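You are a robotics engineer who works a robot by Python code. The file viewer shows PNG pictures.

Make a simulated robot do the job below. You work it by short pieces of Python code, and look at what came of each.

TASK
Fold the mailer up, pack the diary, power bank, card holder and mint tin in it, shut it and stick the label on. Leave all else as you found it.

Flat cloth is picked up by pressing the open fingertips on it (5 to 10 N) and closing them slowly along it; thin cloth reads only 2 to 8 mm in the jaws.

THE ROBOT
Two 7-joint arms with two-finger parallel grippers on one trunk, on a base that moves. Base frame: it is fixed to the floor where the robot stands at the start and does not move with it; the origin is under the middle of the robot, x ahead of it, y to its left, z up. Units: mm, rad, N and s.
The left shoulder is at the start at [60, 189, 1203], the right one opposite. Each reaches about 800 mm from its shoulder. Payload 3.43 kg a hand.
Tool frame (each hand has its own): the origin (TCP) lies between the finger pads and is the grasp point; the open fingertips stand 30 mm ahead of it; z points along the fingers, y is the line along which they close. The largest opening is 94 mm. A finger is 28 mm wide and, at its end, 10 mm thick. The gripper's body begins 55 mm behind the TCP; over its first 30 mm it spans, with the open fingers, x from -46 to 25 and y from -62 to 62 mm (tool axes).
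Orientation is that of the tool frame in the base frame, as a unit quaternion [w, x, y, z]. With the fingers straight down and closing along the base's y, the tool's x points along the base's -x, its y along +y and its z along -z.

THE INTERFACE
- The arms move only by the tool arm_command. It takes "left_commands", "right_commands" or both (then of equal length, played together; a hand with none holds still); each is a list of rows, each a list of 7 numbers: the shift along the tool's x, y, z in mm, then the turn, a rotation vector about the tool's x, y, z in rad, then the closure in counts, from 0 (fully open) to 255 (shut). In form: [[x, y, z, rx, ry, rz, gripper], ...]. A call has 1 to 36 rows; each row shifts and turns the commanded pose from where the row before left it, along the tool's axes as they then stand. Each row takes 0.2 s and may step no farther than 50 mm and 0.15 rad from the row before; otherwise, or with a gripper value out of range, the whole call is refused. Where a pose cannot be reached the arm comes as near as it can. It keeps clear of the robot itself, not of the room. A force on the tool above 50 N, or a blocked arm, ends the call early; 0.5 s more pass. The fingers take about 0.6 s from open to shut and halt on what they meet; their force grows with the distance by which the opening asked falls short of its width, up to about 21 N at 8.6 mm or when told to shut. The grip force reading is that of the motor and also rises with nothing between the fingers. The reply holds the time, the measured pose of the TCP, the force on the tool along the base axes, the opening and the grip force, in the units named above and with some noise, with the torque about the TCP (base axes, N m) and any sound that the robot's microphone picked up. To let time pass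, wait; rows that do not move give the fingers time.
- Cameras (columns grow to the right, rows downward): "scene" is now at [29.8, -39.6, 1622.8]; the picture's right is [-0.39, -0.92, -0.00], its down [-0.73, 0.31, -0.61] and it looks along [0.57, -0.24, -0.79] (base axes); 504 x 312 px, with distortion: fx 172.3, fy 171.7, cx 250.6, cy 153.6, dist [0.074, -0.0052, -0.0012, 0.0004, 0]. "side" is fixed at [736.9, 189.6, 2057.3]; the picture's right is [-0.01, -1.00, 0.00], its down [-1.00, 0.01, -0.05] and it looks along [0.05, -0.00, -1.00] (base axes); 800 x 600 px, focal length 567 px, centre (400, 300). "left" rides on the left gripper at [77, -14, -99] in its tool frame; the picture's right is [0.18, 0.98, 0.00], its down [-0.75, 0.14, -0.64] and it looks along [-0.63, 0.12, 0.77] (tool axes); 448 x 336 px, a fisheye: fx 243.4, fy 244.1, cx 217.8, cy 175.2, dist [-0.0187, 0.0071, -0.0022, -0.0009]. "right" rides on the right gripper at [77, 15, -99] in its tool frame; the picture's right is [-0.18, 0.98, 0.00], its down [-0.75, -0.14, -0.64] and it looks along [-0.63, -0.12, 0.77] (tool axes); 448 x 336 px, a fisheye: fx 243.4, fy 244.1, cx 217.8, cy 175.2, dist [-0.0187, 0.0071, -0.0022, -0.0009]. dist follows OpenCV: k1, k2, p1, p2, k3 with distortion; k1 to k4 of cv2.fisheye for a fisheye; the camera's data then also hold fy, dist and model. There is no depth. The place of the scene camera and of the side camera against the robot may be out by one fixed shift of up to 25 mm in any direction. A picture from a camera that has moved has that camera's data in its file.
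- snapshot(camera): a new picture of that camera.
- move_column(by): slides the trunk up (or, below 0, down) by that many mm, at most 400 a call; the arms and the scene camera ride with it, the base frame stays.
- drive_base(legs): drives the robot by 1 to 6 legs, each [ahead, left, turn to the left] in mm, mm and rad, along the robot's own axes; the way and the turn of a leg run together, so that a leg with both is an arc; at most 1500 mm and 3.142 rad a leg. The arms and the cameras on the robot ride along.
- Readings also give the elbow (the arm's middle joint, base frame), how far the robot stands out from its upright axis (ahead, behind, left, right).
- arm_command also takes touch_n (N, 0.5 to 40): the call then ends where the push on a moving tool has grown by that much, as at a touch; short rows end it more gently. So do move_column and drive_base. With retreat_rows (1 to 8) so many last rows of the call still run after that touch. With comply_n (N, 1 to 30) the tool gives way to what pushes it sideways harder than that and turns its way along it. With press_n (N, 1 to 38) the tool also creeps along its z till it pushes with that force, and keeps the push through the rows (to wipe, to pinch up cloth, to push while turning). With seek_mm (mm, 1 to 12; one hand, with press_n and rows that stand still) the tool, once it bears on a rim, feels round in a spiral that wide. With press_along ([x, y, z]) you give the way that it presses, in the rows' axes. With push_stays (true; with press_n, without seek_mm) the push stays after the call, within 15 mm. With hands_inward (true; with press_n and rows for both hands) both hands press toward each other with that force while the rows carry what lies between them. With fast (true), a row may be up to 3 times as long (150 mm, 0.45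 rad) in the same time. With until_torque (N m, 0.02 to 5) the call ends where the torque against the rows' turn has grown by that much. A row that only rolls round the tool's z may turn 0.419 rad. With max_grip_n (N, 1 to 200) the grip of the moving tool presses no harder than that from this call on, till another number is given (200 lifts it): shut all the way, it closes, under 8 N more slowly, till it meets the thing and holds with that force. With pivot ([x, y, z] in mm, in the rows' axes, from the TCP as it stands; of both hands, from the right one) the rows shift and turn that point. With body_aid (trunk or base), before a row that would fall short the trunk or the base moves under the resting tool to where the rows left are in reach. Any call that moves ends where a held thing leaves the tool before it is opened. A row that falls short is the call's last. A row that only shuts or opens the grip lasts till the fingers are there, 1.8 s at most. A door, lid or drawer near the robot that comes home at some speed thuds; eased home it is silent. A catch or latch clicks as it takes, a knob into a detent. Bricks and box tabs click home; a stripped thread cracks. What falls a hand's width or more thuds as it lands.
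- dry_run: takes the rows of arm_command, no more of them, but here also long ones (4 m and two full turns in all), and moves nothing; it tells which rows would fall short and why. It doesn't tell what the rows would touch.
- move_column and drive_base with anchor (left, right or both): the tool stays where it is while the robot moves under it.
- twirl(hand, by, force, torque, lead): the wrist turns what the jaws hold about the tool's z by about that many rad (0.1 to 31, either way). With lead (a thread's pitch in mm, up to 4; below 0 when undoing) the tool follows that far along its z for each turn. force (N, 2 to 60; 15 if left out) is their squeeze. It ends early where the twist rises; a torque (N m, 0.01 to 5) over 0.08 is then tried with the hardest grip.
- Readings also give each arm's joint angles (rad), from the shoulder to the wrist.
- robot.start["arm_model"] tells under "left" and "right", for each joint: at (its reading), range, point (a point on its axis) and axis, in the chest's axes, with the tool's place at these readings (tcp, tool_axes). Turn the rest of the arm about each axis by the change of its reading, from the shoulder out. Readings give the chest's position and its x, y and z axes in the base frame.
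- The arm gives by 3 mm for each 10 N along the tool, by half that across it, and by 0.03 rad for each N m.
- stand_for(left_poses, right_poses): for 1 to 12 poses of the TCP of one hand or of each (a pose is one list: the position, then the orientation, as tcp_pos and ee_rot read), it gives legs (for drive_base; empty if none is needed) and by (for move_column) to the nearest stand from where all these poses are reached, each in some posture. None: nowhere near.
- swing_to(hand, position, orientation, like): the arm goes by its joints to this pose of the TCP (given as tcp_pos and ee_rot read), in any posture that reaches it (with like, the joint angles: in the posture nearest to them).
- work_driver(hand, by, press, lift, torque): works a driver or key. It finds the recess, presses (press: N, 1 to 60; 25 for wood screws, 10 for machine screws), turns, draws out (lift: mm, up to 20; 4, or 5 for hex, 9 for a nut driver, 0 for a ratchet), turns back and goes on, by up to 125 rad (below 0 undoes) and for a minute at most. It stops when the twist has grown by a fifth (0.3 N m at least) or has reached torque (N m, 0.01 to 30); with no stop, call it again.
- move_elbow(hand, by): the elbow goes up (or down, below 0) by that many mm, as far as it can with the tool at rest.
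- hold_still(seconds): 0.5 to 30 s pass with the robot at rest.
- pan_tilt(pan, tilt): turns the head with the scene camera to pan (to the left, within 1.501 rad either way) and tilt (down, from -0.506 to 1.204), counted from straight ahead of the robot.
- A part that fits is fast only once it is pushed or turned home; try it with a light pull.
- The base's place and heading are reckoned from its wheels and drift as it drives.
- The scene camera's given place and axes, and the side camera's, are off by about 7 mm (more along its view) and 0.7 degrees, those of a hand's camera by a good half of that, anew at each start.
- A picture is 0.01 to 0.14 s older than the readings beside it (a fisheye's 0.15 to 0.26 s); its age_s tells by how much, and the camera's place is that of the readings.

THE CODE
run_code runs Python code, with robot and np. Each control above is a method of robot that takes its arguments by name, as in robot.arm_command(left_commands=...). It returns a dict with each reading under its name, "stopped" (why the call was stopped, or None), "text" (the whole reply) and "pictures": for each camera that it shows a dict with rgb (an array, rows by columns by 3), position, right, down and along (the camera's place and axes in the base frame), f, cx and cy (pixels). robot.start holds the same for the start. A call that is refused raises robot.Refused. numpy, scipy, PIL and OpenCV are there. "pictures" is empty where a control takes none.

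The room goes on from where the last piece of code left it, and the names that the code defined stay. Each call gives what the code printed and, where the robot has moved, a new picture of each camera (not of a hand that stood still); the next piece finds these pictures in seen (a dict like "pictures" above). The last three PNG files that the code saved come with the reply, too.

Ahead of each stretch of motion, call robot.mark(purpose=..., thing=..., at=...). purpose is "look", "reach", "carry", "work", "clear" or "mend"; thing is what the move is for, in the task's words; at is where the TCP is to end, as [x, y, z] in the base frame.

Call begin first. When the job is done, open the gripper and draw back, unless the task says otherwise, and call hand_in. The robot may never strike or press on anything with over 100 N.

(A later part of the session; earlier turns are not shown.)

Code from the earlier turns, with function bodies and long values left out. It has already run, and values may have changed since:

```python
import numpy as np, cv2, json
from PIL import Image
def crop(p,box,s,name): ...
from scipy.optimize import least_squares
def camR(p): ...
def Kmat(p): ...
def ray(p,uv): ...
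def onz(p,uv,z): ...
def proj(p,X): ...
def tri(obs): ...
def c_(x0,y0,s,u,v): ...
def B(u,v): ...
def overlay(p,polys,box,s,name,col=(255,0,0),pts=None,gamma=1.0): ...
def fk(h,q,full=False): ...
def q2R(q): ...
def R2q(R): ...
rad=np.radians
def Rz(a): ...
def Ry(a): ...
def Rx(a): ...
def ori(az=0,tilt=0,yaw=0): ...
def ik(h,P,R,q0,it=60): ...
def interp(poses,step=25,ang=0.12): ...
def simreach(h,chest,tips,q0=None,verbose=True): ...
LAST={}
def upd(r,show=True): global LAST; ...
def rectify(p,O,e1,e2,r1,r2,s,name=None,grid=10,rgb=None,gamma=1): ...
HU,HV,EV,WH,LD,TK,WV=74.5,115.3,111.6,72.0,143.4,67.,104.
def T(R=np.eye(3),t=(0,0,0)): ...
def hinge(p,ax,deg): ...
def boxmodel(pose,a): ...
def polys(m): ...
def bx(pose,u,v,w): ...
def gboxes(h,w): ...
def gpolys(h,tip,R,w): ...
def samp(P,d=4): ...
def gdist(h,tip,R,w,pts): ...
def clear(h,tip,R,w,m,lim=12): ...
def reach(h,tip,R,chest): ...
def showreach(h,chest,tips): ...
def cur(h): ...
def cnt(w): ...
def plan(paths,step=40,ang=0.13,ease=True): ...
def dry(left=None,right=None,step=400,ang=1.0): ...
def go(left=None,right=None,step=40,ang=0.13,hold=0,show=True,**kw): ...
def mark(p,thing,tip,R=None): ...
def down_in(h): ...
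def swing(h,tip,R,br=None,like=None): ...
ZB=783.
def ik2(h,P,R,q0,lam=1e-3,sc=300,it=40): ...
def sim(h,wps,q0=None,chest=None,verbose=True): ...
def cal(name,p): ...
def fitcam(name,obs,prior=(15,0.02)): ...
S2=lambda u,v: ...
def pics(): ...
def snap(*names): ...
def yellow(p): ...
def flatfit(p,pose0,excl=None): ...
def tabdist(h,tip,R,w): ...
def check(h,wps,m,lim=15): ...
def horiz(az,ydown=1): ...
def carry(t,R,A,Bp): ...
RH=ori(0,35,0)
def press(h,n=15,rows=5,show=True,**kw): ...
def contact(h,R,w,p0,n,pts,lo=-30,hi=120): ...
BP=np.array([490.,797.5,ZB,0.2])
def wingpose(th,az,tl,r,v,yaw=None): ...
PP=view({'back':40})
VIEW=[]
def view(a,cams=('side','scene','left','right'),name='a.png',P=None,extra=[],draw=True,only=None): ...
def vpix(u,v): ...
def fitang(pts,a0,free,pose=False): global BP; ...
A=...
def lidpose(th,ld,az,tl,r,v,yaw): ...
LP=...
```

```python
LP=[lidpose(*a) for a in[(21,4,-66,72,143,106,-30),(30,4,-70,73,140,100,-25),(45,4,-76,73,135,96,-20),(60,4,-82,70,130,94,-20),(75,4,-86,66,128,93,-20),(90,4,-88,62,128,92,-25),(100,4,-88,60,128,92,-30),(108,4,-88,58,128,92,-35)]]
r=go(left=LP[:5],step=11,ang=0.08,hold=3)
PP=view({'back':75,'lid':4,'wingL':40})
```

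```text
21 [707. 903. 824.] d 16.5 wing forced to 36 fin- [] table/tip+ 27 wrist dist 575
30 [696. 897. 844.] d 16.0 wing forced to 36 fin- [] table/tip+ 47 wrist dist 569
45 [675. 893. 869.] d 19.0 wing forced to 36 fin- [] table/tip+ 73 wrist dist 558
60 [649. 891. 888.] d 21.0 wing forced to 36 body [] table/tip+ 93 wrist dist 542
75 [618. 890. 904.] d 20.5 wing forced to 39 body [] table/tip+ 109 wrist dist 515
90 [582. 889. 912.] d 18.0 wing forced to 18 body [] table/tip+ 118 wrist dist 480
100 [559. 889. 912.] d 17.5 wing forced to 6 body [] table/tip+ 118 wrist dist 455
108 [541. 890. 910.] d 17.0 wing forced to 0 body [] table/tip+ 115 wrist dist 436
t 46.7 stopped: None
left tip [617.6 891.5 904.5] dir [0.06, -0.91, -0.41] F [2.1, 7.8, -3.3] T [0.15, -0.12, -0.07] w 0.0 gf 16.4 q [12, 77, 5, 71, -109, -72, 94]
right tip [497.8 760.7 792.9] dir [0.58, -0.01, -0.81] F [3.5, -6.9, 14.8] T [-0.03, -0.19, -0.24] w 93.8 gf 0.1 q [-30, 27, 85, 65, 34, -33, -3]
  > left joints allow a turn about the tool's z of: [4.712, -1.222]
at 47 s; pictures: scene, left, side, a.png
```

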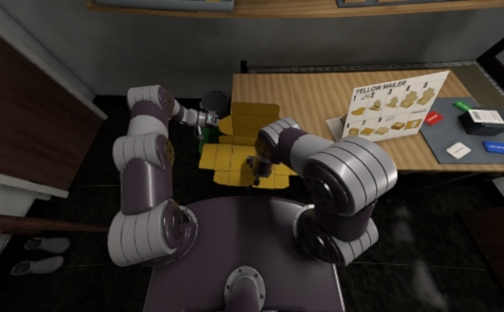

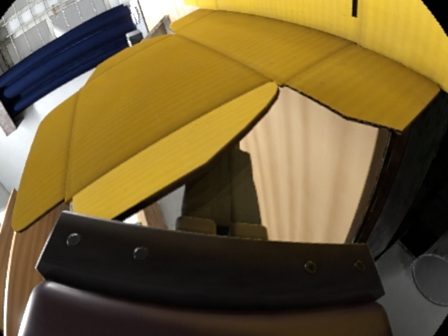

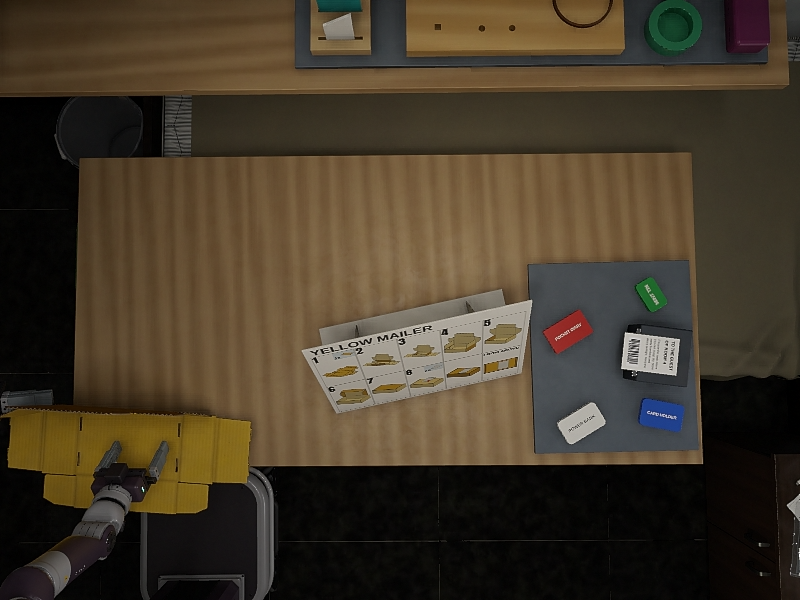

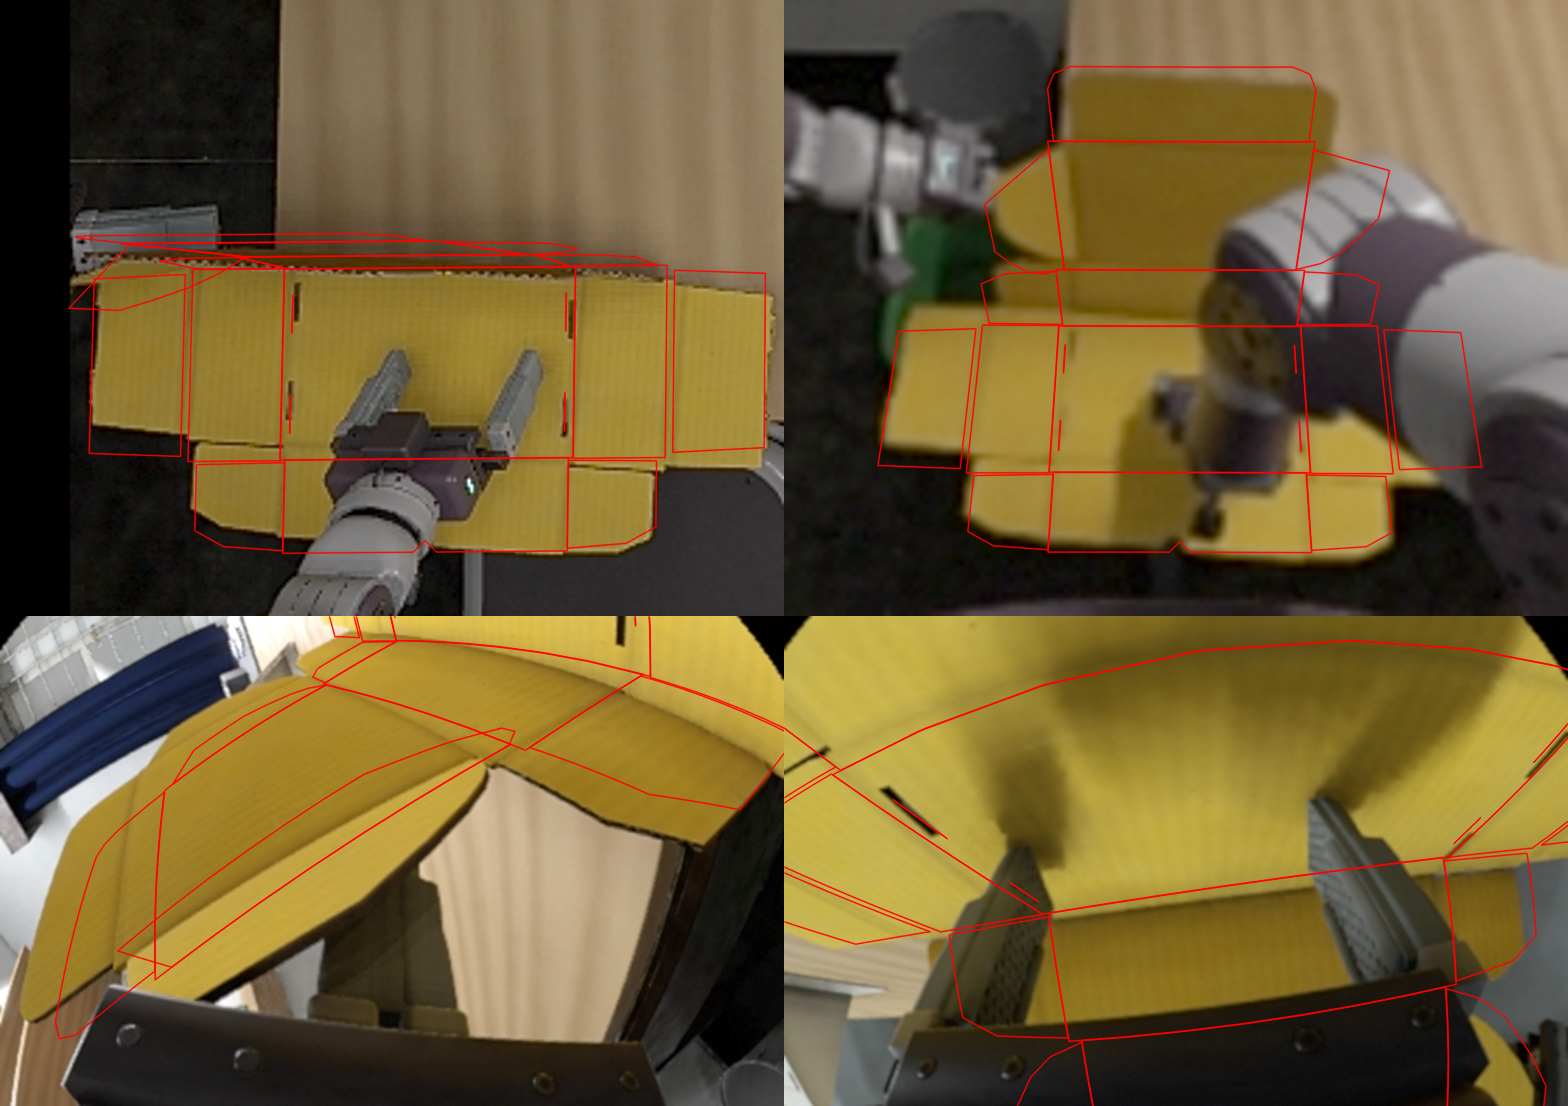

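```python
A=fitang([('inL',1,92,424),('inR',2,772,295),('inR',1,763,469),('earfL',2,191,508),('earfR',2,655,534),('lid',1,490,766),('earbL',2,700,845),('earbL',3,609,825),('lid',2,122,968),('floor',2,628,690),
('lid',2,1066,143),('lid',3,1335,147),('wingL',4,385,879),('earbL',1,1519,869),('slot-1R',1,884,790)],{'back':70,'lid':6,'wingL':25},['back','lid','wingL'],pose=True)
t,R=cur('left');print(clear('left',t,R,0,boxmodel(BP,A)))
_=view(A,P=PP,cams=('left','scene'))
```

```text
{'back': 73.8, 'lid': 8.8, 'wingL': 26.0} pose [496.7 792.7 783.   -4.4] res [ 1.2  4.2  1.9  1.1  5.9  1.4  2.5  1.1 13.1  2.5  2.6  2.4  4.  12.5  1.4]
['lid/tip- 1', 'wingL/tip- -2']
at 47 s; pictures: a.png
```

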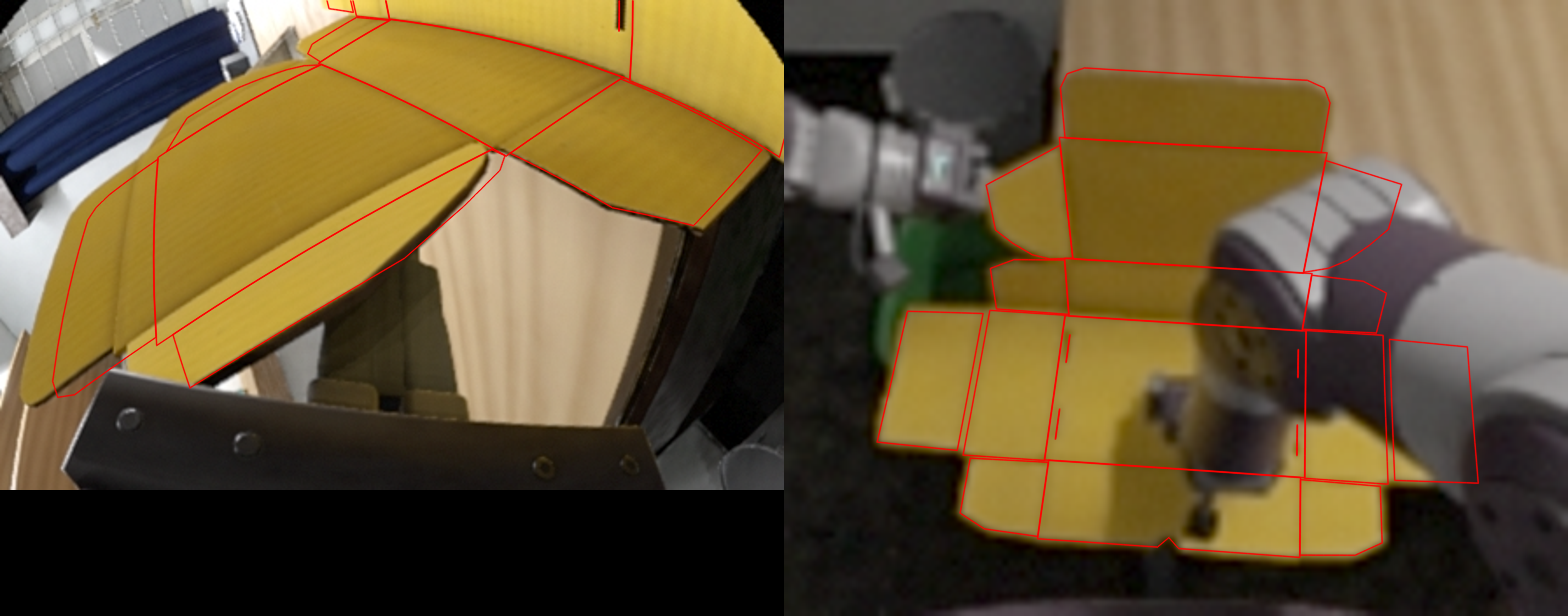

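```python
BP=np.array([496.7,794,ZB,-4.2])
def lidpose(th,ld,az,tl,r,v,yaw,wa=26):
    mm=boxmodel(BP,{'back':th,'lid':ld,'wingL':wa});R=ori(az+BP[3],tl,yaw+BP[3]);tt=th+ld
    p0=bx(BP,HU+WH*np.cos(rad(th))+(r-WH)*np.cos(rad(tt)),v,WH*np.sin(rad(th))+(r-WH)*np.sin(rad(tt)));n=Rz(BP[3])@[np.sin(rad(tt)),0,-np.cos(rad(tt))]
    pts=np.r_[samp(mm['lid'],2),samp(mm['wingL'],2)];d=5
    while gdist('left',p0+d*n,R,0,pts)[0]<0.5: d+=.5
    t=p0+d*n;q=(pts-(t-30*R[:,2]))@R;lo,hi=gboxes('left',94)['body'];db=np.linalg.norm(np.maximum(np.maximum(np.array(lo)-q,q-np.array(hi)),0),axis=1).min()
    print(th,np.round(t),'d',d,gdist('left',t,R,0,pts)[1],'body %.0f'%db,[c for c in clear('left',t,R,0,mm,12) if not c.startswith(('wingL','lid'))],'H:',clear('right',*cur('right'),94,{k:mm[k] for k in('lid','tuck','back','wingR')},30))
    return (t,R,0)
LP=[lidpose(*a) for a in[(74,8,-86,69,125,114,-20),(85,8,-88,70,122,114,-20),(95,8,-88,69,120,114,-22),(105,8,-88,68,120,114,-25),(110,8,-88,68,120,114,-25)]]
sim('left',LP)
```

```text
74 [620. 899. 903.] d 13.5 tip- body 16 [] H: []
85 [596. 901. 905.] d 13.0 tip- body 18 [] H: []
95 [574. 903. 904.] d 12.5 tip- body 22 [] H: []
105 [552. 904. 901.] d 11.0 tip- body 28 [] H: []
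110 [542. 905. 898.] d 10.5 tip- body 33 [] H: []
   [620, 899, 903] [13, 84, 2, 62, -112, -79, 98] miss 0 margin 28 minj6 74
   [596, 901, 905] [13, 81, 4, 67, -113, -80, 96] miss 0 margin 28 minj6 79
   [574, 903, 904] [14, 77, 6, 73, -113, -77, 89] miss 0 margin 31 minj6 77
   [552, 904, 901] [15, 73, 9, 78, -113, -74, 82] miss 0 margin 33 minj6 74
   [542, 905, 898] [15, 73, 10, 80, -113, -74, 80] miss 0 margin 36 minj6 74
at 47 s; pictures: none, as the robot has not moved
```

```python
LP=[lidpose(*a) for a in[(74,8,-86,69,125,116,-20),(85,8,-88,70,122,115,-20),(95,8,-88,69,120,114,-22),(108,8,-88,68,120,114,-25)]]
r=go(left=LP,step=9,ang=0.08,hold=3)
PP=view({'back':108,'lid':8,'wingL':26})
```

```text
74 [619. 901. 903.] d 12.5 tip- body 18 [] H: []
85 [596. 902. 905.] d 13.0 tip- body 19 [] H: []
95 [574. 903. 904.] d 12.5 tip- body 22 [] H: []
108 [546. 905. 899.] d 11.0 tip- body 31 [] H: []
t 50.0 stopped: None
left tip [545.6 902.  900.8] dir [-0.04, -0.93, -0.37] F [0.4, 0.9, -0.5] T [0.03, -0.02, 0.02] w 0.0 gf 16.0 q [15, 72, 10, 80, -113, -74, 81]
right tip [497.1 761.4 791.5] dir [0.58, 0.0, -0.82] F [-2.1, -2.0, 13.8] T [0.07, 0.01, 0.1] w 93.9 gf 0.1 q [-30, 27, 85, 65, 33, -33, -3]
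  > left joints allow a turn about the tool's z of: [4.538, -1.571]
at 50 s; pictures: scene, left, side, a.png
```

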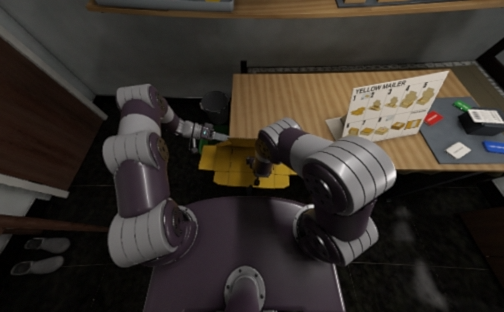

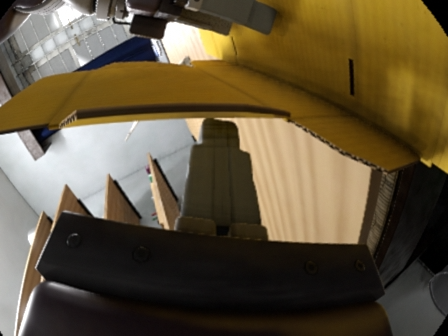

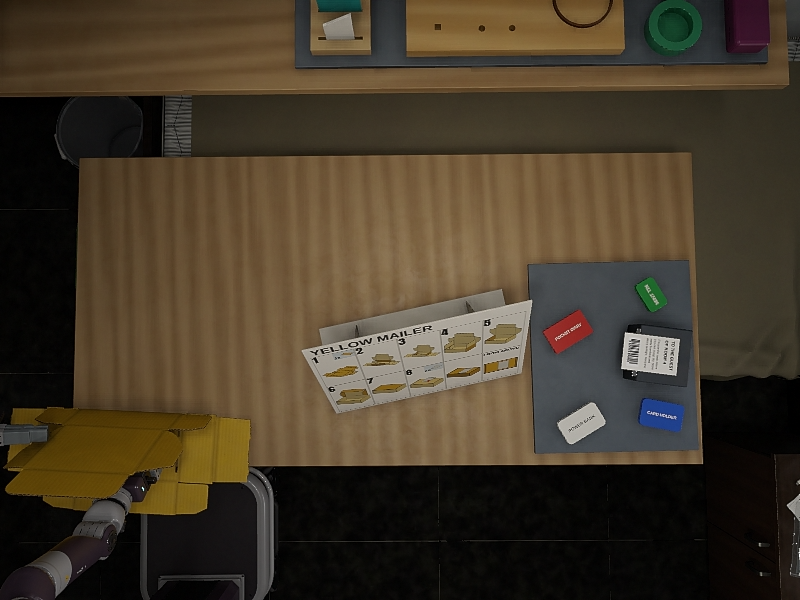

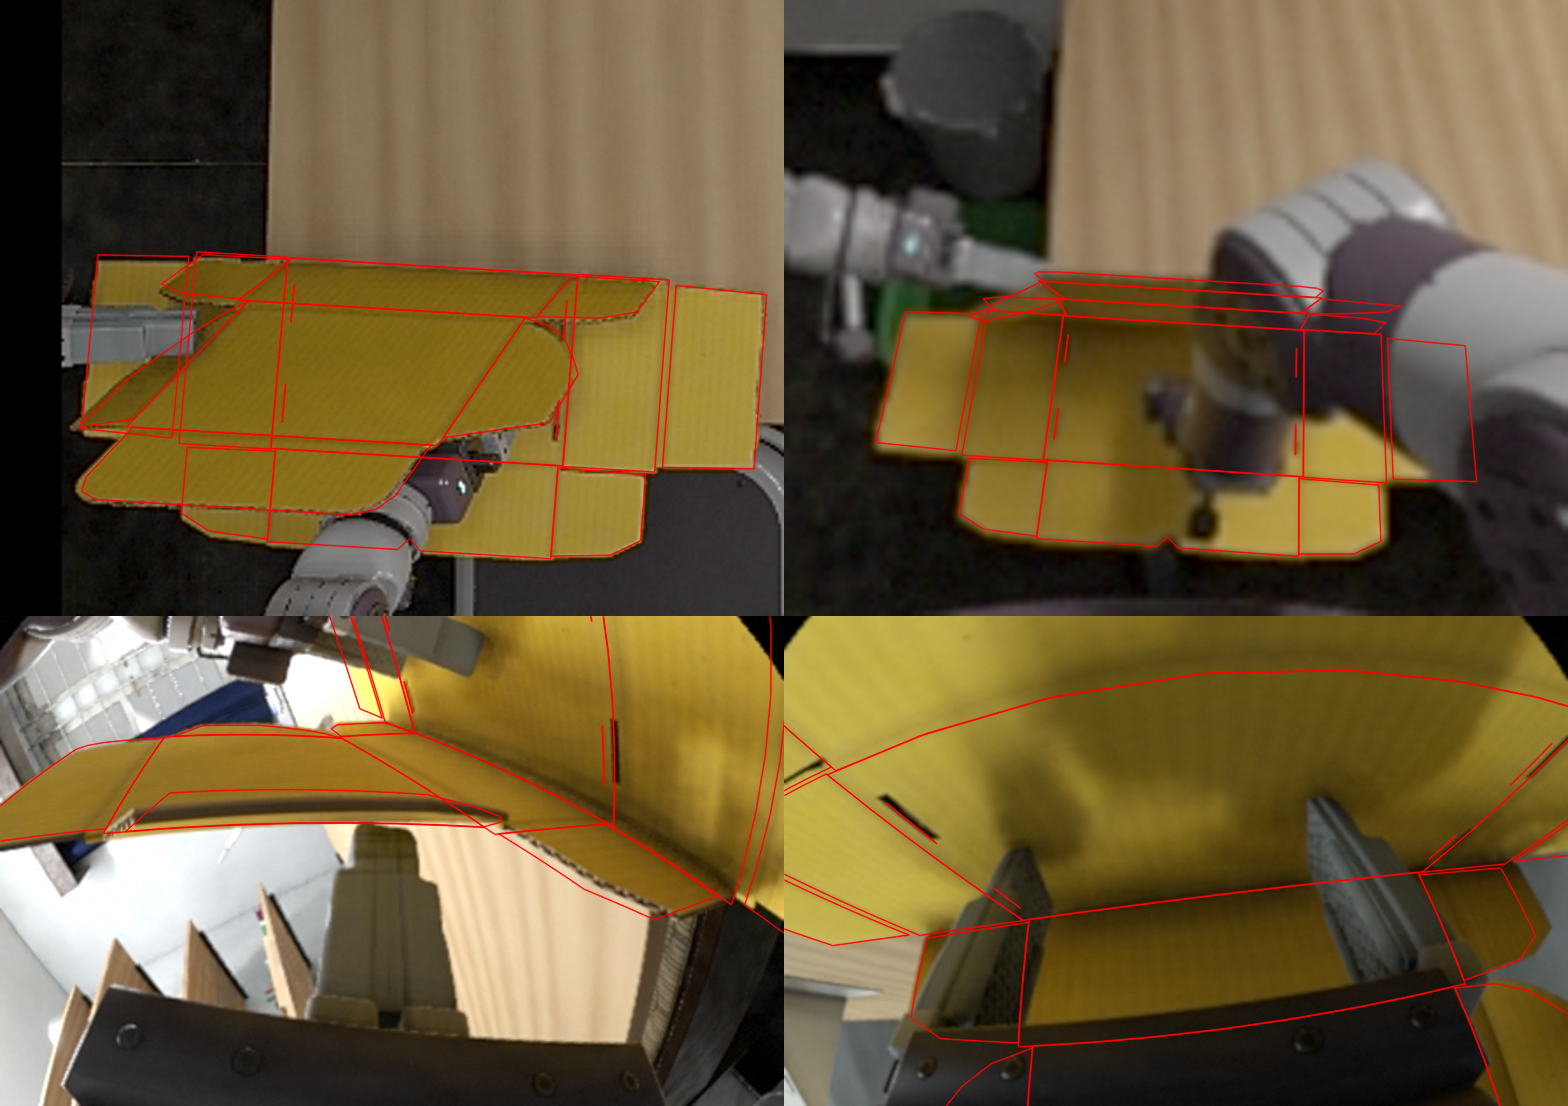

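```python
BP=np.array([495.5,796,ZB,-3.8])
LP=[lidpose(*a) for a in[(95,4,-88,69,120,118,-22),(80,2,-88,70,122,124,-20)]]
mark('clear','mailer back wall',LP[-1][0],LP[-1][1])
r=go(left=LP,step=14,ang=0.08,hold=3)
PP=view({'back':90,'lid':2,'wingL':22})
```

```text
95 [575. 909. 904.] d 11.0 tip- body 22 [] H: []
80 [606. 913. 902.] d 9.0 tip- body 26 [] H: []
t 51.9 stopped: None
left tip [605.8 913.5 900. ] dir [-0.02, -0.94, -0.34] F [0.4, 1.3, -1.4] T [0.02, -0.01, -0.02] w 0.0 gf 16.6 q [14, 83, 3, 63, -114, -81, 98]
right tip [497.1 761.4 791.6] dir [0.58, 0.0, -0.81] F [-2.9, -2.4, 17.2] T [0.01, -0.03, 0.08] w 93.9 gf 0.0 q [-30, 27, 85, 65, 33, -33, -3]
  > left joints allow a turn about the tool's z of: [4.887, -1.222]
at 52 s; pictures: scene, left, side, a.png
```

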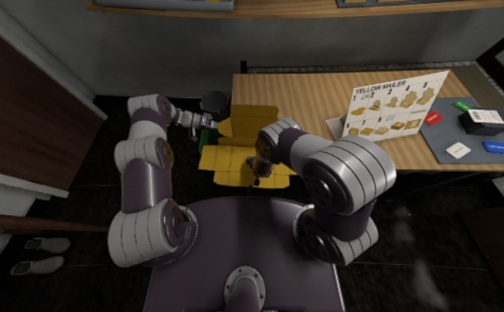

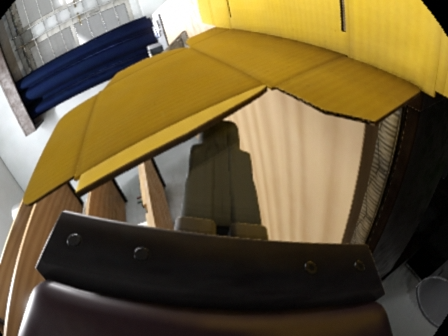

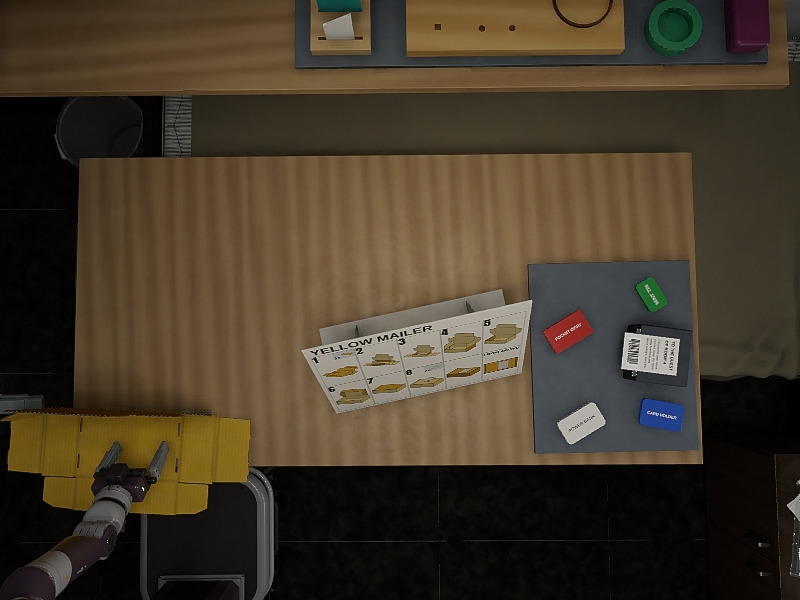

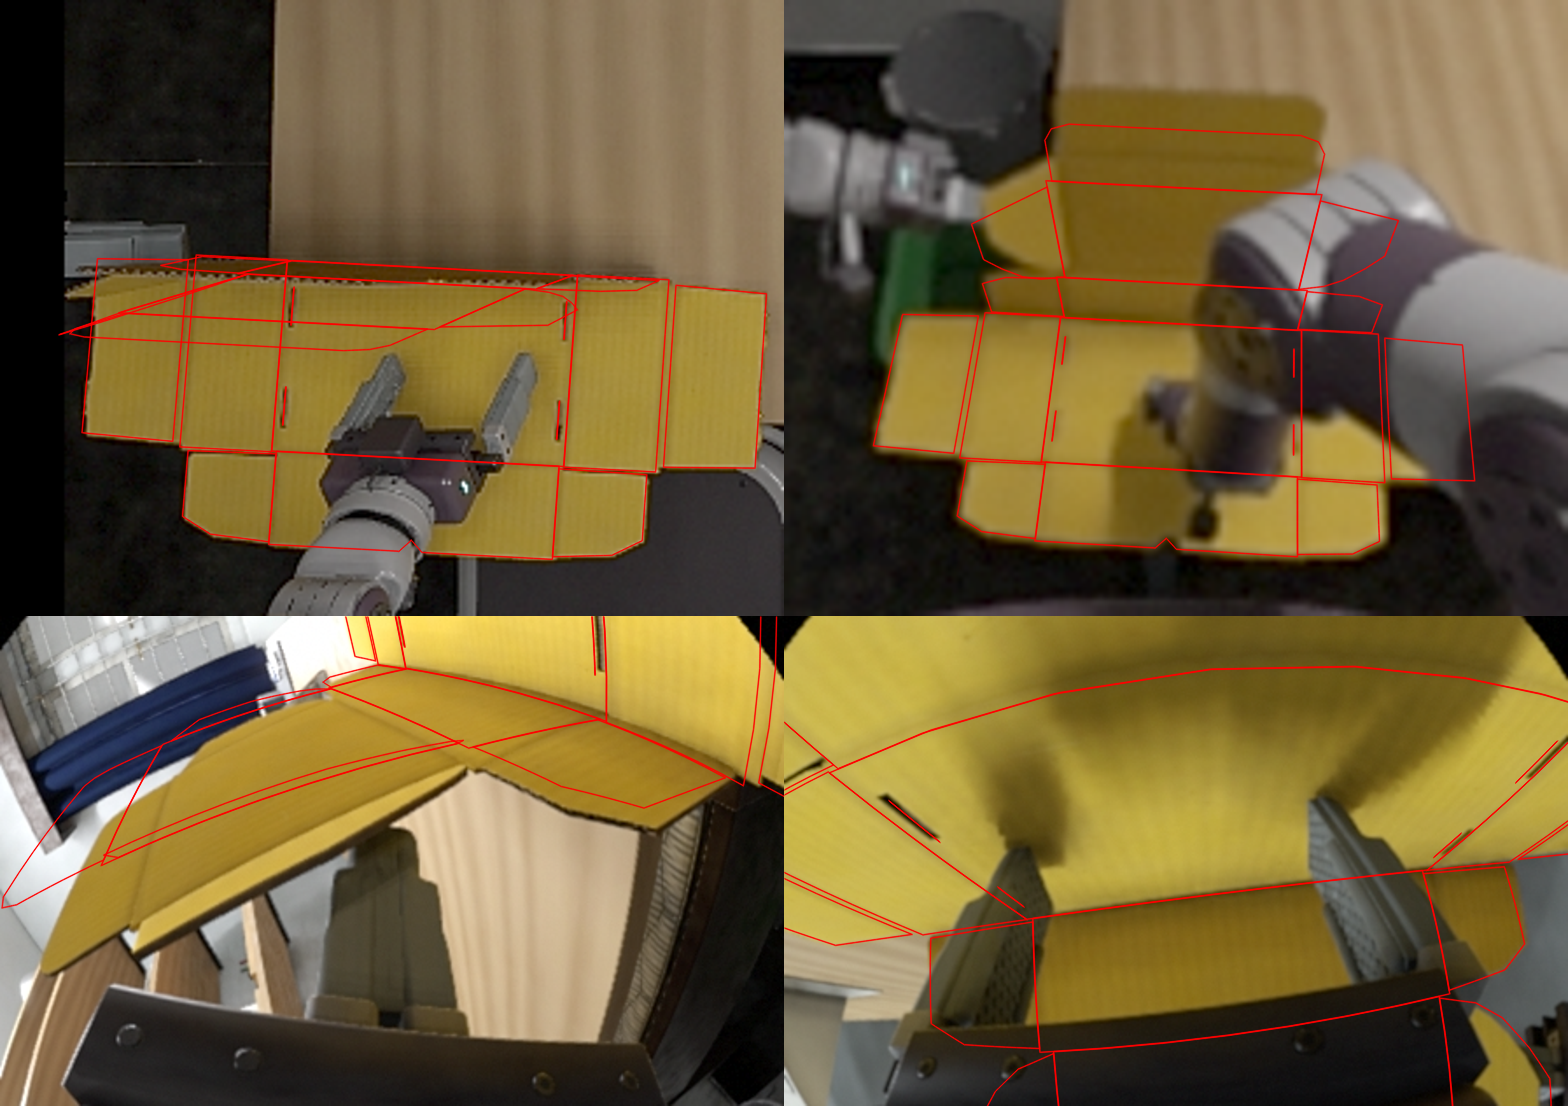

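```python
A=fitang([('inL',1,83,433),('inR',2,766,294),('inR',1,756,468),('earfL',2,183,516),('earfR',2,645,541),('lid',1,470,770),('earbL',2,654,830),('earbL',3,561,814),('lid',2,125,932),('floor',2,604,721),
('lid',2,1060,157),('lid',3,1320,166),('wingL',5,141,952),('wingL',5,68,295),('slot-1R',1,884,797)],{'back':78,'lid':2,'wingL':20},['back','lid','wingL'],pose=True)
t,R=cur('left');print(clear('left',t,R,0,boxmodel(BP,A)))
crop(PP['left'],(150,70,310,190),6,'a.png')
```

```text
{'back': 80.1, 'lid': 5.1, 'wingL': 21.0} pose [495.  795.2 783.   -3.8] res [0.5 0.8 0.3 0.7 1.9 3.  4.6 0.5 8.  0.9 4.2 0.9 4.  5.7 1.2]
['wingL/tip- 2']
at 52 s; pictures: a.png
```

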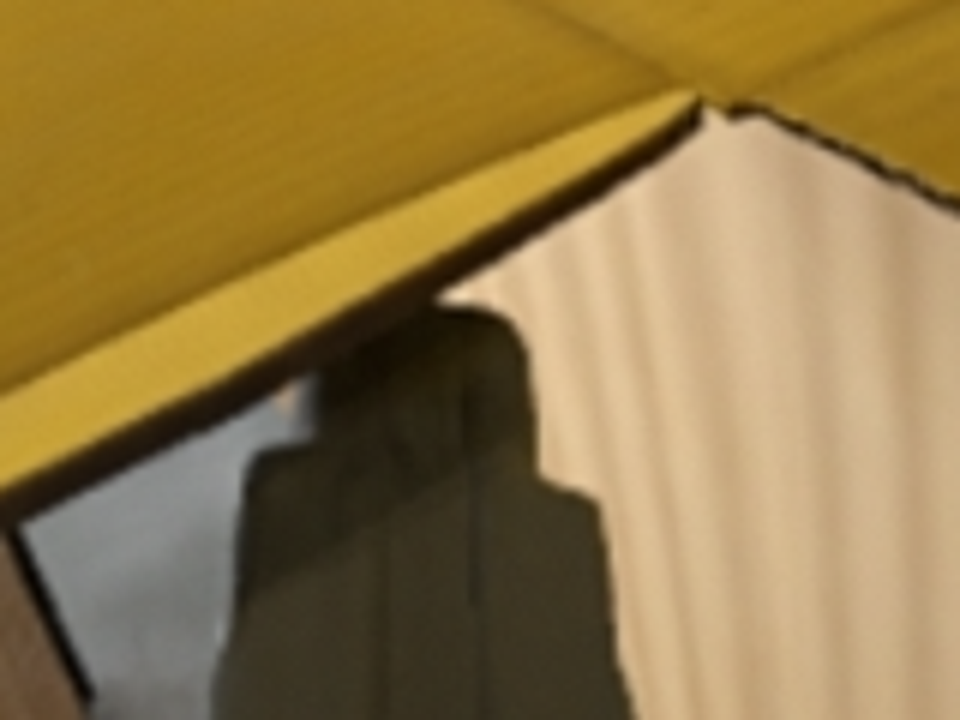

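```python
LP=[lidpose(*a,wa=21) for a in[(68,4,-84,70,124,120,-20),(54,4,-80,71,128,118,-20)]]
mark('look','mailer back wall: its spring-back',LP[-1][0],LP[-1][1])
r=go(left=LP,step=14,ang=0.08,hold=3)
PP=view({'back':60,'lid':4,'wingL':21},cams=('side','left'))
```

```text
68 [632. 906. 895.] d 12.5 fin- body 20 [] H: []
54 [662. 903. 881.] d 15.5 fin- body 20 [] H: []
t 53.6 stopped: None
left tip [660.7 902.3 881.6] dir [0.1, -0.94, -0.33] F [0.1, -0.1, 0.7] T [0.01, 0.01, 0.03] w 0.0 gf 16.1 q [12, 93, -1, 50, -107, -79, 99]
right tip [497.1 761.4 791.6] dir [0.58, 0.0, -0.81] F [-1.2, -2.4, 16.3] T [0.01, -0.03, 0.09] w 93.9 gf 0.1 q [-30, 27, 85, 65, 33, -33, -3]
  > left joints allow a turn about the tool's z of: [4.887, -1.222]
at 54 s; pictures: scene, left, side, a.png
```

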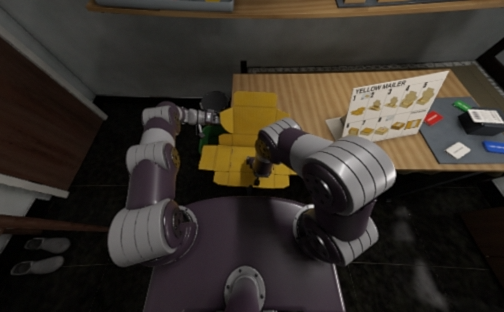

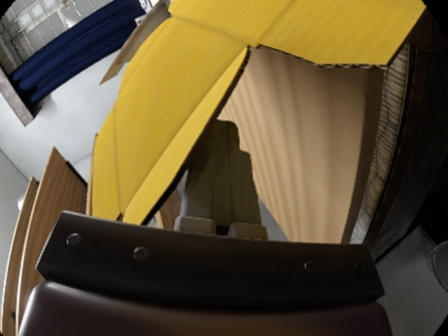

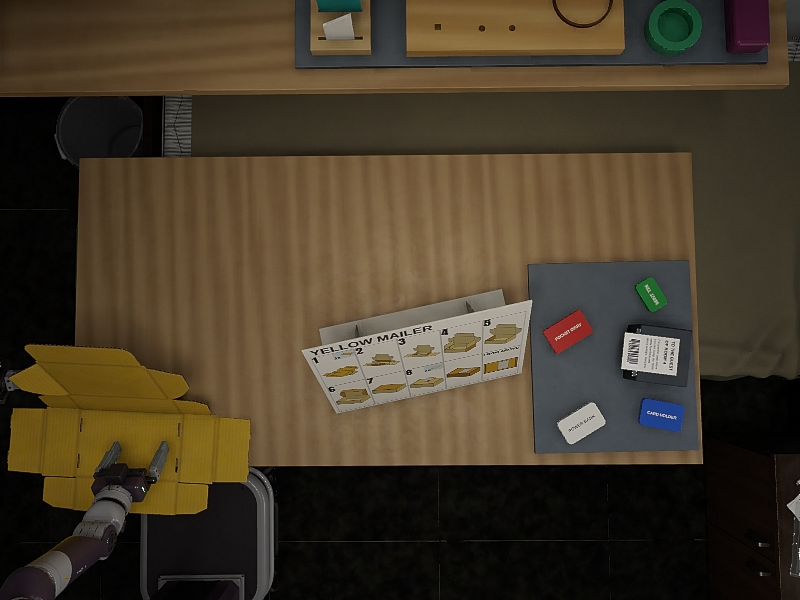

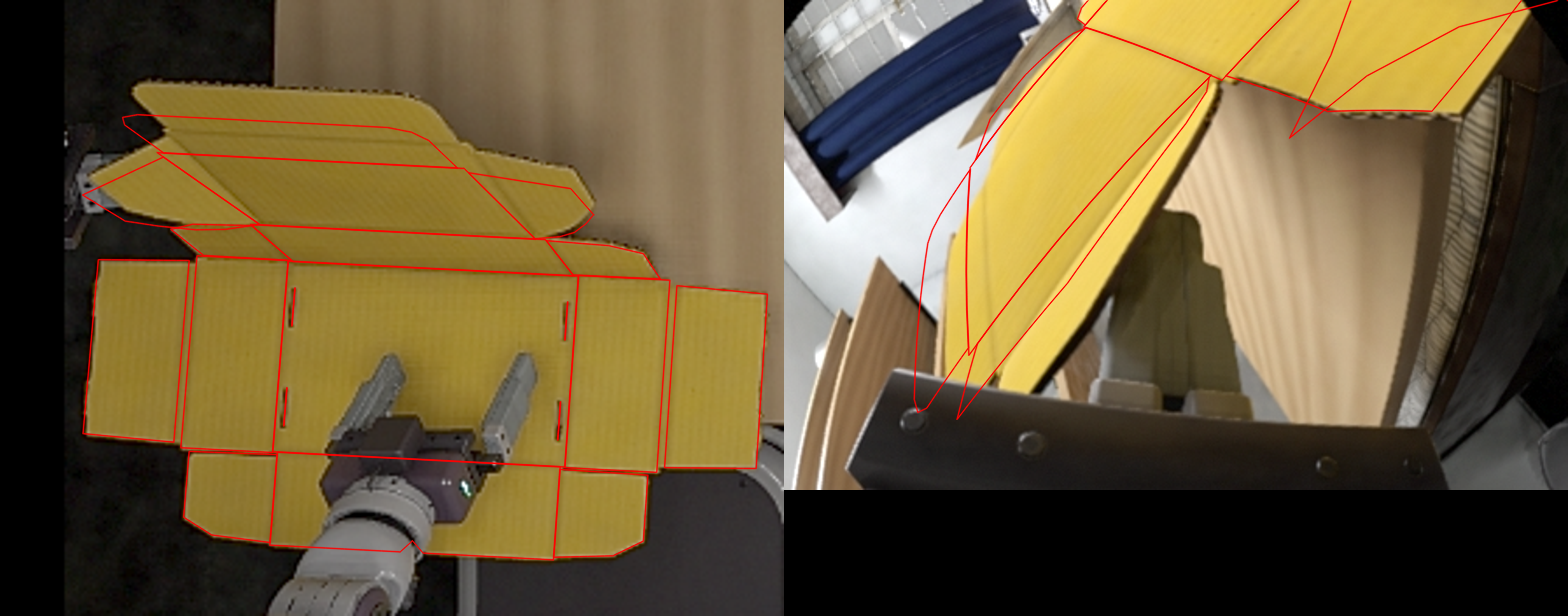

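```python
A=fitang([('lid',0,543,238),('lid',1,257,224),('lid',2,160,129),('lid',3,467,143),('wingL',5,88,177),('wingR',5,573,166),('wingR',4,594,205),('earbL',2,172,227),('lid',1,1220,81),('earbL',2,1464,116),('earbL',3,1341,116),('lid',2,997,373)],{'back':56,'lid':2,'wingL':20},['back','lid','wingL','wingR'])
t,R=cur('left');print(clear('left',t,R,0,boxmodel(BP,A)))
```

```text
{'back': 58.5, 'lid': -0.5, 'wingL': 22.7, 'wingR': 0.1} pose [495.  795.2 783.   -3.8] res [6.3 3.7 5.1 3.3 0.2 3.5 1.8 0.9 2.3 7.  2.7 4.1]
['lid/tip- 11', 'wingL/fin- 5']
at 54 s; pictures: none, as the robot has not moved
```

```python
m=boxmodel(BP,A);tH,RHc=cur('right')
RH2=ori(90+BP[3],15,90+BP[3]);th2=bx(BP,22,-222,3.6)
print(th2,[np.round(th2+s*41*RH2[:,1]) for s in(1,-1)])
wps=[(tH+[0,0,25],RH,94),(bx(BP,10,-130,45),ori(45,15,45),85),(th2+[0,0,20],RH2,72),(th2+[0,0,3],RH2,72)]
check('right',wps,m);q=sim('right',wps)
for th in(90,120,150,170): print(th,clear('right',th2,RH2,72,{k:v for k,v in boxmodel(BP,{'back':th}).items() if k in('lid','wingR','earbR','tuck')},40))
def lidpose(th,ld,az,tl,r,v,yaw,wa=22):
    mm=boxmodel(BP,{'back':th,'lid':ld,'wingL':wa});R=ori(az+BP[3],tl,yaw+BP[3]);tt=th+ld
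    p0=bx(BP,HU+WH*np.cos(rad(th))+(r-WH)*np.cos(rad(tt)),v,WH*np.sin(rad(th))+(r-WH)*np.sin(rad(tt)));n=Rz(BP[3])@[np.sin(rad(tt)),0,-np.cos(rad(tt))]
    pts=np.r_[samp(mm['lid'],2),samp(mm['wingL'],2)];d=5
    while gdist('left',p0+d*n,R,0,pts)[0]<2: d+=.5
    t=p0+d*n;q=(pts-(t-30*R[:,2]))@R;lo,hi=gboxes('left',94)['body'];db=np.linalg.norm(np.maximum(np.maximum(np.array(lo)-q,q-np.array(hi)),0),axis=1).min()
    print(th,np.round(t),'d',d,gdist('left',t,R,0,pts)[1],'body %.0f'%db,[c for c in clear('left',t,R,0,mm,12) if not c.startswith(('wingL','lid'))])
    return (t,R,0)
LP=[lidpose(*a) for a in[(68,4,-84,70,122,117,-20),(82,6,-88,70,118,114,-20),(96,7,-88,68,114,110,-22),(110,8,-88,64,110,102,-25),(125,8,-88,60,106,94,-28),(140,8,-88,56,104,90,-30),(152,8,-88,54,104,88,-30),(164,8,-88,52,104,88,-30)]]
q=sim('left',LP)
```

```text
[502.4 572.3 786.6] [array([462., 575., 787.]), array([543., 570., 787.])]
  clear: [(13.0, 'floor/tip+', [497, 761, 804]), (5.0, 'table/tip-', [502, 572, 790]), (3.0, 'inR/tip+', [502, 572, 790])]
   [497, 761, 817] [-30, 21, 84, 70, 34, -31, -4] miss 0 margin 10 minj6 31
   [496, 665, 828] [2, 36, 46, 94, -66, -12, 19] miss 0 margin 9 minj6 12
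   [502, 572, 807] [19, 61, 10, 99, -131, -20, 28] miss 0 margin 33 minj6 12
   [502, 572, 790] [19, 64, 11, 97, -129, -19, 26] miss 0 margin 34 minj6 19
90 ['earbR/tip- 28']
120 ['earbR/tip- 28', 'wingR/body 36']
150 ['earbR/tip- 27']
170 ['earbR/tip- 28']
68 [634. 903. 893.] d 15.0 tip- body 16 []
82 [604. 902. 900.] d 16.0 tip- body 14 []
96 [576. 900. 899.] d 16.5 tip- body 15 []
110 [548. 894. 892.] d 16.0 tip- body 27 []
125 [523. 888. 878.] d 16.5 tip+ body 43 []
140 [502. 885. 861.] d 17.0 tip+ body 53 []
152 [487. 884. 843.] d 16.5 tip+ body 56 []
164 [477. 885. 823.] d 15.5 tip+ body 58 []
   [634, 903, 893] [13, 87, 2, 57, -110, -79, 98] miss 0 margin 26 minj6 79
   [604, 902, 900] [13, 83, 4, 63, -113, -80, 98] miss 0 margin 28 minj6 80
   [576, 900, 899] [14, 76, 8, 73, -113, -76, 89] miss 0 margin 31 minj6 76
   [548, 894, 892] [13, 70, 12, 81, -112, -69, 81] miss 0 margin 35 minj6 69
   [523, 888, 878] [12, 67, 15, 86, -110, -63, 73] miss 0 margin 39 minj6 63
   [502, 885, 861] [11, 65, 18, 90, -107, -58, 67] miss 0 margin 42 minj6 58
   [487, 884, 843] [10, 65, 20, 91, -105, -55, 63] miss 0 margin 45 minj6 55
   [477, 885, 823] [10, 66, 21, 91, -103, -52, 60] miss 0 margin 46 minj6 52
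at 54 s; pictures: none, as the robot has not moved
```

```python
th2=bx(BP,25,-222,3.6)
mark('reach','mailer: hold its right flap down',th2,RH2)
r=go(right=[(tH+[0,0,25],RH,94,25),(bx(BP,10,-130,45),ori(45,15,45),85),(th2+[0,0,20],RH2,72),(th2+[0,0,4],RH2,72,10),(th2+[0,0,0.5],RH2,72,4)],show=False)
r=press('right',22,rows=6)
mark('work','mailer: fold the back wall over',LP[6][0],LP[6][1])
r=go(left=LP[:6],step=13,ang=0.08,hold=2)
PP=view({'back':140,'lid':8,'wingL':22},cams=('side','left'))
```

```text
t 58.9 stopped: None
left tip [660.5 902.5 881.7] dir [0.1, -0.94, -0.33] F [0.5, 0.6, -0.8] T [-0.01, 0.02, 0.01] w 0.0 gf 16.5 q [13, 93, -1, 50, -107, -79, 99]
right tip [505.7 570.7 785.9] dir [0.01, 0.25, -0.97] F [-0.7, -0.1, 22.0] T [-0.12, -0.2, -0.02] w 71.8 gf 0.0 q [19, 65, 9, 97, -130, -19, 27]
  > right joints allow a turn about the tool's z of: [2.618, -3.84]
t 63.0 stopped: None
left tip [503.5 885.8 860.5] dir [-0.03, -0.83, -0.56] F [2.6, 0.8, 1.9] T [-0.04, -0.06, 0.05] w 0.0 gf 16.4 q [11, 64, 19, 89, -108, -58, 67]
right tip [505.7 570.6 785.9] dir [0.01, 0.25, -0.97] F [-1.1, -0.8, 20.7] T [-0.15, -0.23, 0.03] w 71.8 gf 0.0 q [19, 65, 9, 97, -131, -19, 27]
  > left joints allow a turn about the tool's z of: [4.363, -1.745]
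at 63 s; pictures: scene, right, left, side, a.png
```

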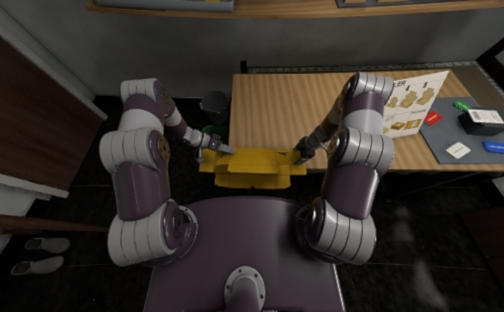

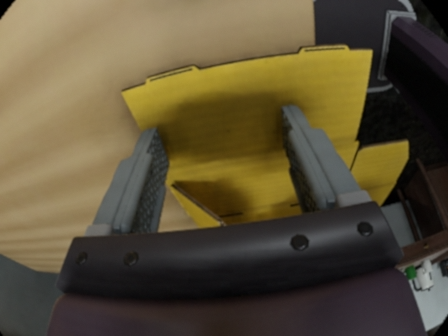

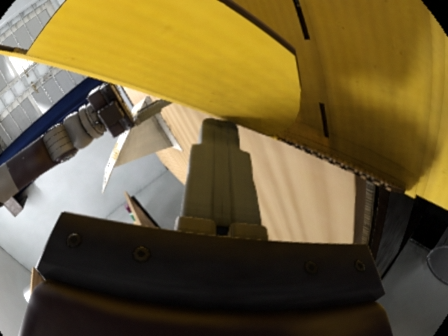

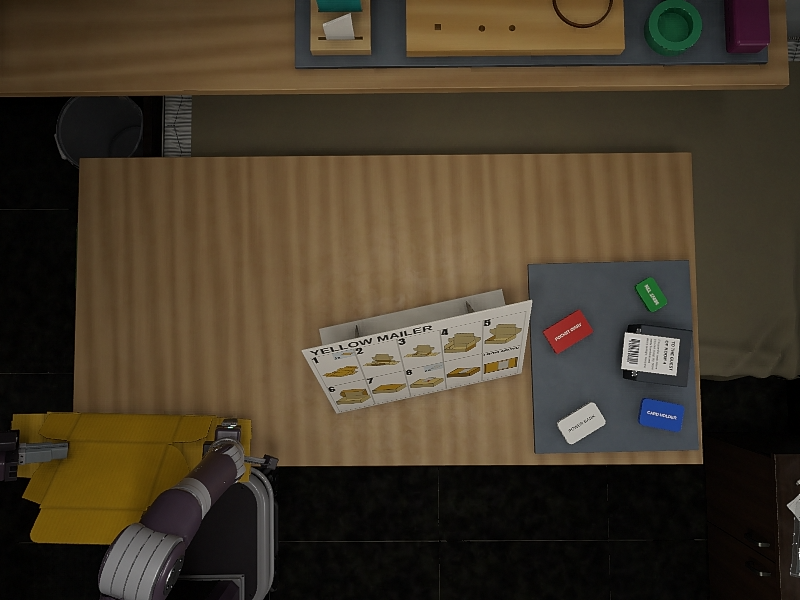

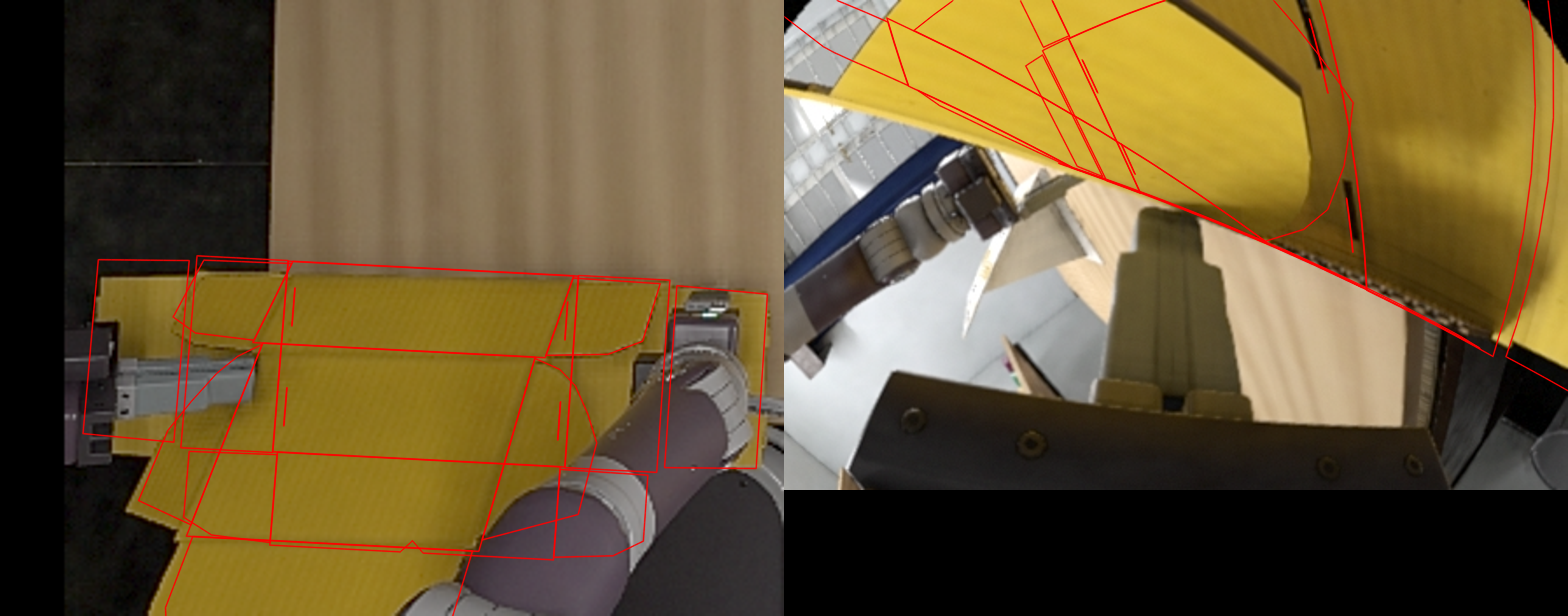

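```python
A=fitang([('inL',2,101,278),('inL',1,88,452),('inR',2,770,290),('lid',1,262,352),('lid',0,536,358),('lid',2,178,541),('lid',3,478,547),('wingL',5,127,510),('earbL',2,173,329),('slot1L',0,1349,181),('slot1L',1,1356,241),('slot-1L',0,1321,68),('wingL',4,1302,96),('earbL',1,1497,340)],{'back':135,'lid':8,'wingL':22},['back','lid','wingL'],pose=True)
LP=[lidpose(*a) for a in[(146,10,-88,55,102,89,-30),(154,10,-88,53,102,88,-30),(160,10,-88,52,102,88,-30)]]
for th in(150,160,165): print(th,boxmodel(BP,{'back':th,'lid':10,'wingL':22})['wingL'][:,2].min()-ZB)
```

```text
{'back': 138.3, 'lid': 3.7, 'wingL': 18.1} pose [489.4 793.7 783.   -1.9] res [4.9 1.9 2.8 0.8 0.6 2.2 1.2 0.8 1.6 3.5 3.4 2.  0.6 6.9]
146 [487. 883. 851.] d 17.0 tip+ body 56 []
154 [478. 882. 838.] d 16.0 tip+ body 58 []
160 [472. 882. 829.] d 16.0 tip+ body 59 []
150 30.33887108307181
160 12.236786339525906
165 0.5717957285482953
at 63 s; pictures: none, as the robot has not moved
```

```python
r=go(left=LP,step=8,ang=0.08,hold=8)
PQ=snap('left','side')
RP=[lidpose(*a) for a in[(140,4,-88,56,104,92,-30),(120,2,-88,60,108,100,-28),(100,0,-88,66,114,110,-22),(80,0,-88,70,118,118,-20)]]
mark('clear','mailer back wall',RP[-1][0],RP[-1][1])
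r=go(left=RP,step=20,ang=0.1,hold=2)
PP=view({'back':95,'lid':2,'wingL':18},draw=False)
```

```text
t 66.1 stopped: None
left tip [472.  880.9 830.1] dir [0.0, -0.79, -0.62] F [1.0, 0.7, 5.9] T [-0.03, -0.06, 0.07] w 0.0 gf 16.8 q [10, 63, 24, 93, -99, -52, 57]
right tip [506.3 571.7 785.1] dir [0.01, 0.25, -0.97] F [-1.4, 0.2, 21.5] T [-0.08, -0.19, 0.41] w 71.8 gf 0.2 q [19, 66, 9, 97, -131, -19, 27]
  > left joints allow a turn about the tool's z of: [4.538, -1.92]
140 [496. 886. 862.] d 17.0 tip+ body 53 []
120 [526. 893. 884.] d 16.0 tip- body 29 []
100 [564. 901. 898.] d 16.5 tip- body 11 []
80 [603. 908. 897.] d 14.5 tip- body 17 []
t 68.4 stopped: None
left tip [602.6 909.3 895.7] dir [-0.01, -0.94, -0.34] F [-0.3, -0.5, 0.2] T [0.0, 0.02, 0.02] w 0.0 gf 16.4 q [14, 81, 6, 64, -112, -79, 96]
right tip [506.7 571.7 785.1] dir [0.02, 0.25, -0.97] F [-1.6, 1.6, 20.4] T [-0.11, -0.16, 0.09] w 71.8 gf 0.1 q [19, 65, 9, 97, -130, -19, 26]
  > left joints allow a turn about the tool's z of: [4.712, -1.222]
at 68 s; pictures: scene, left, side, a.png
```

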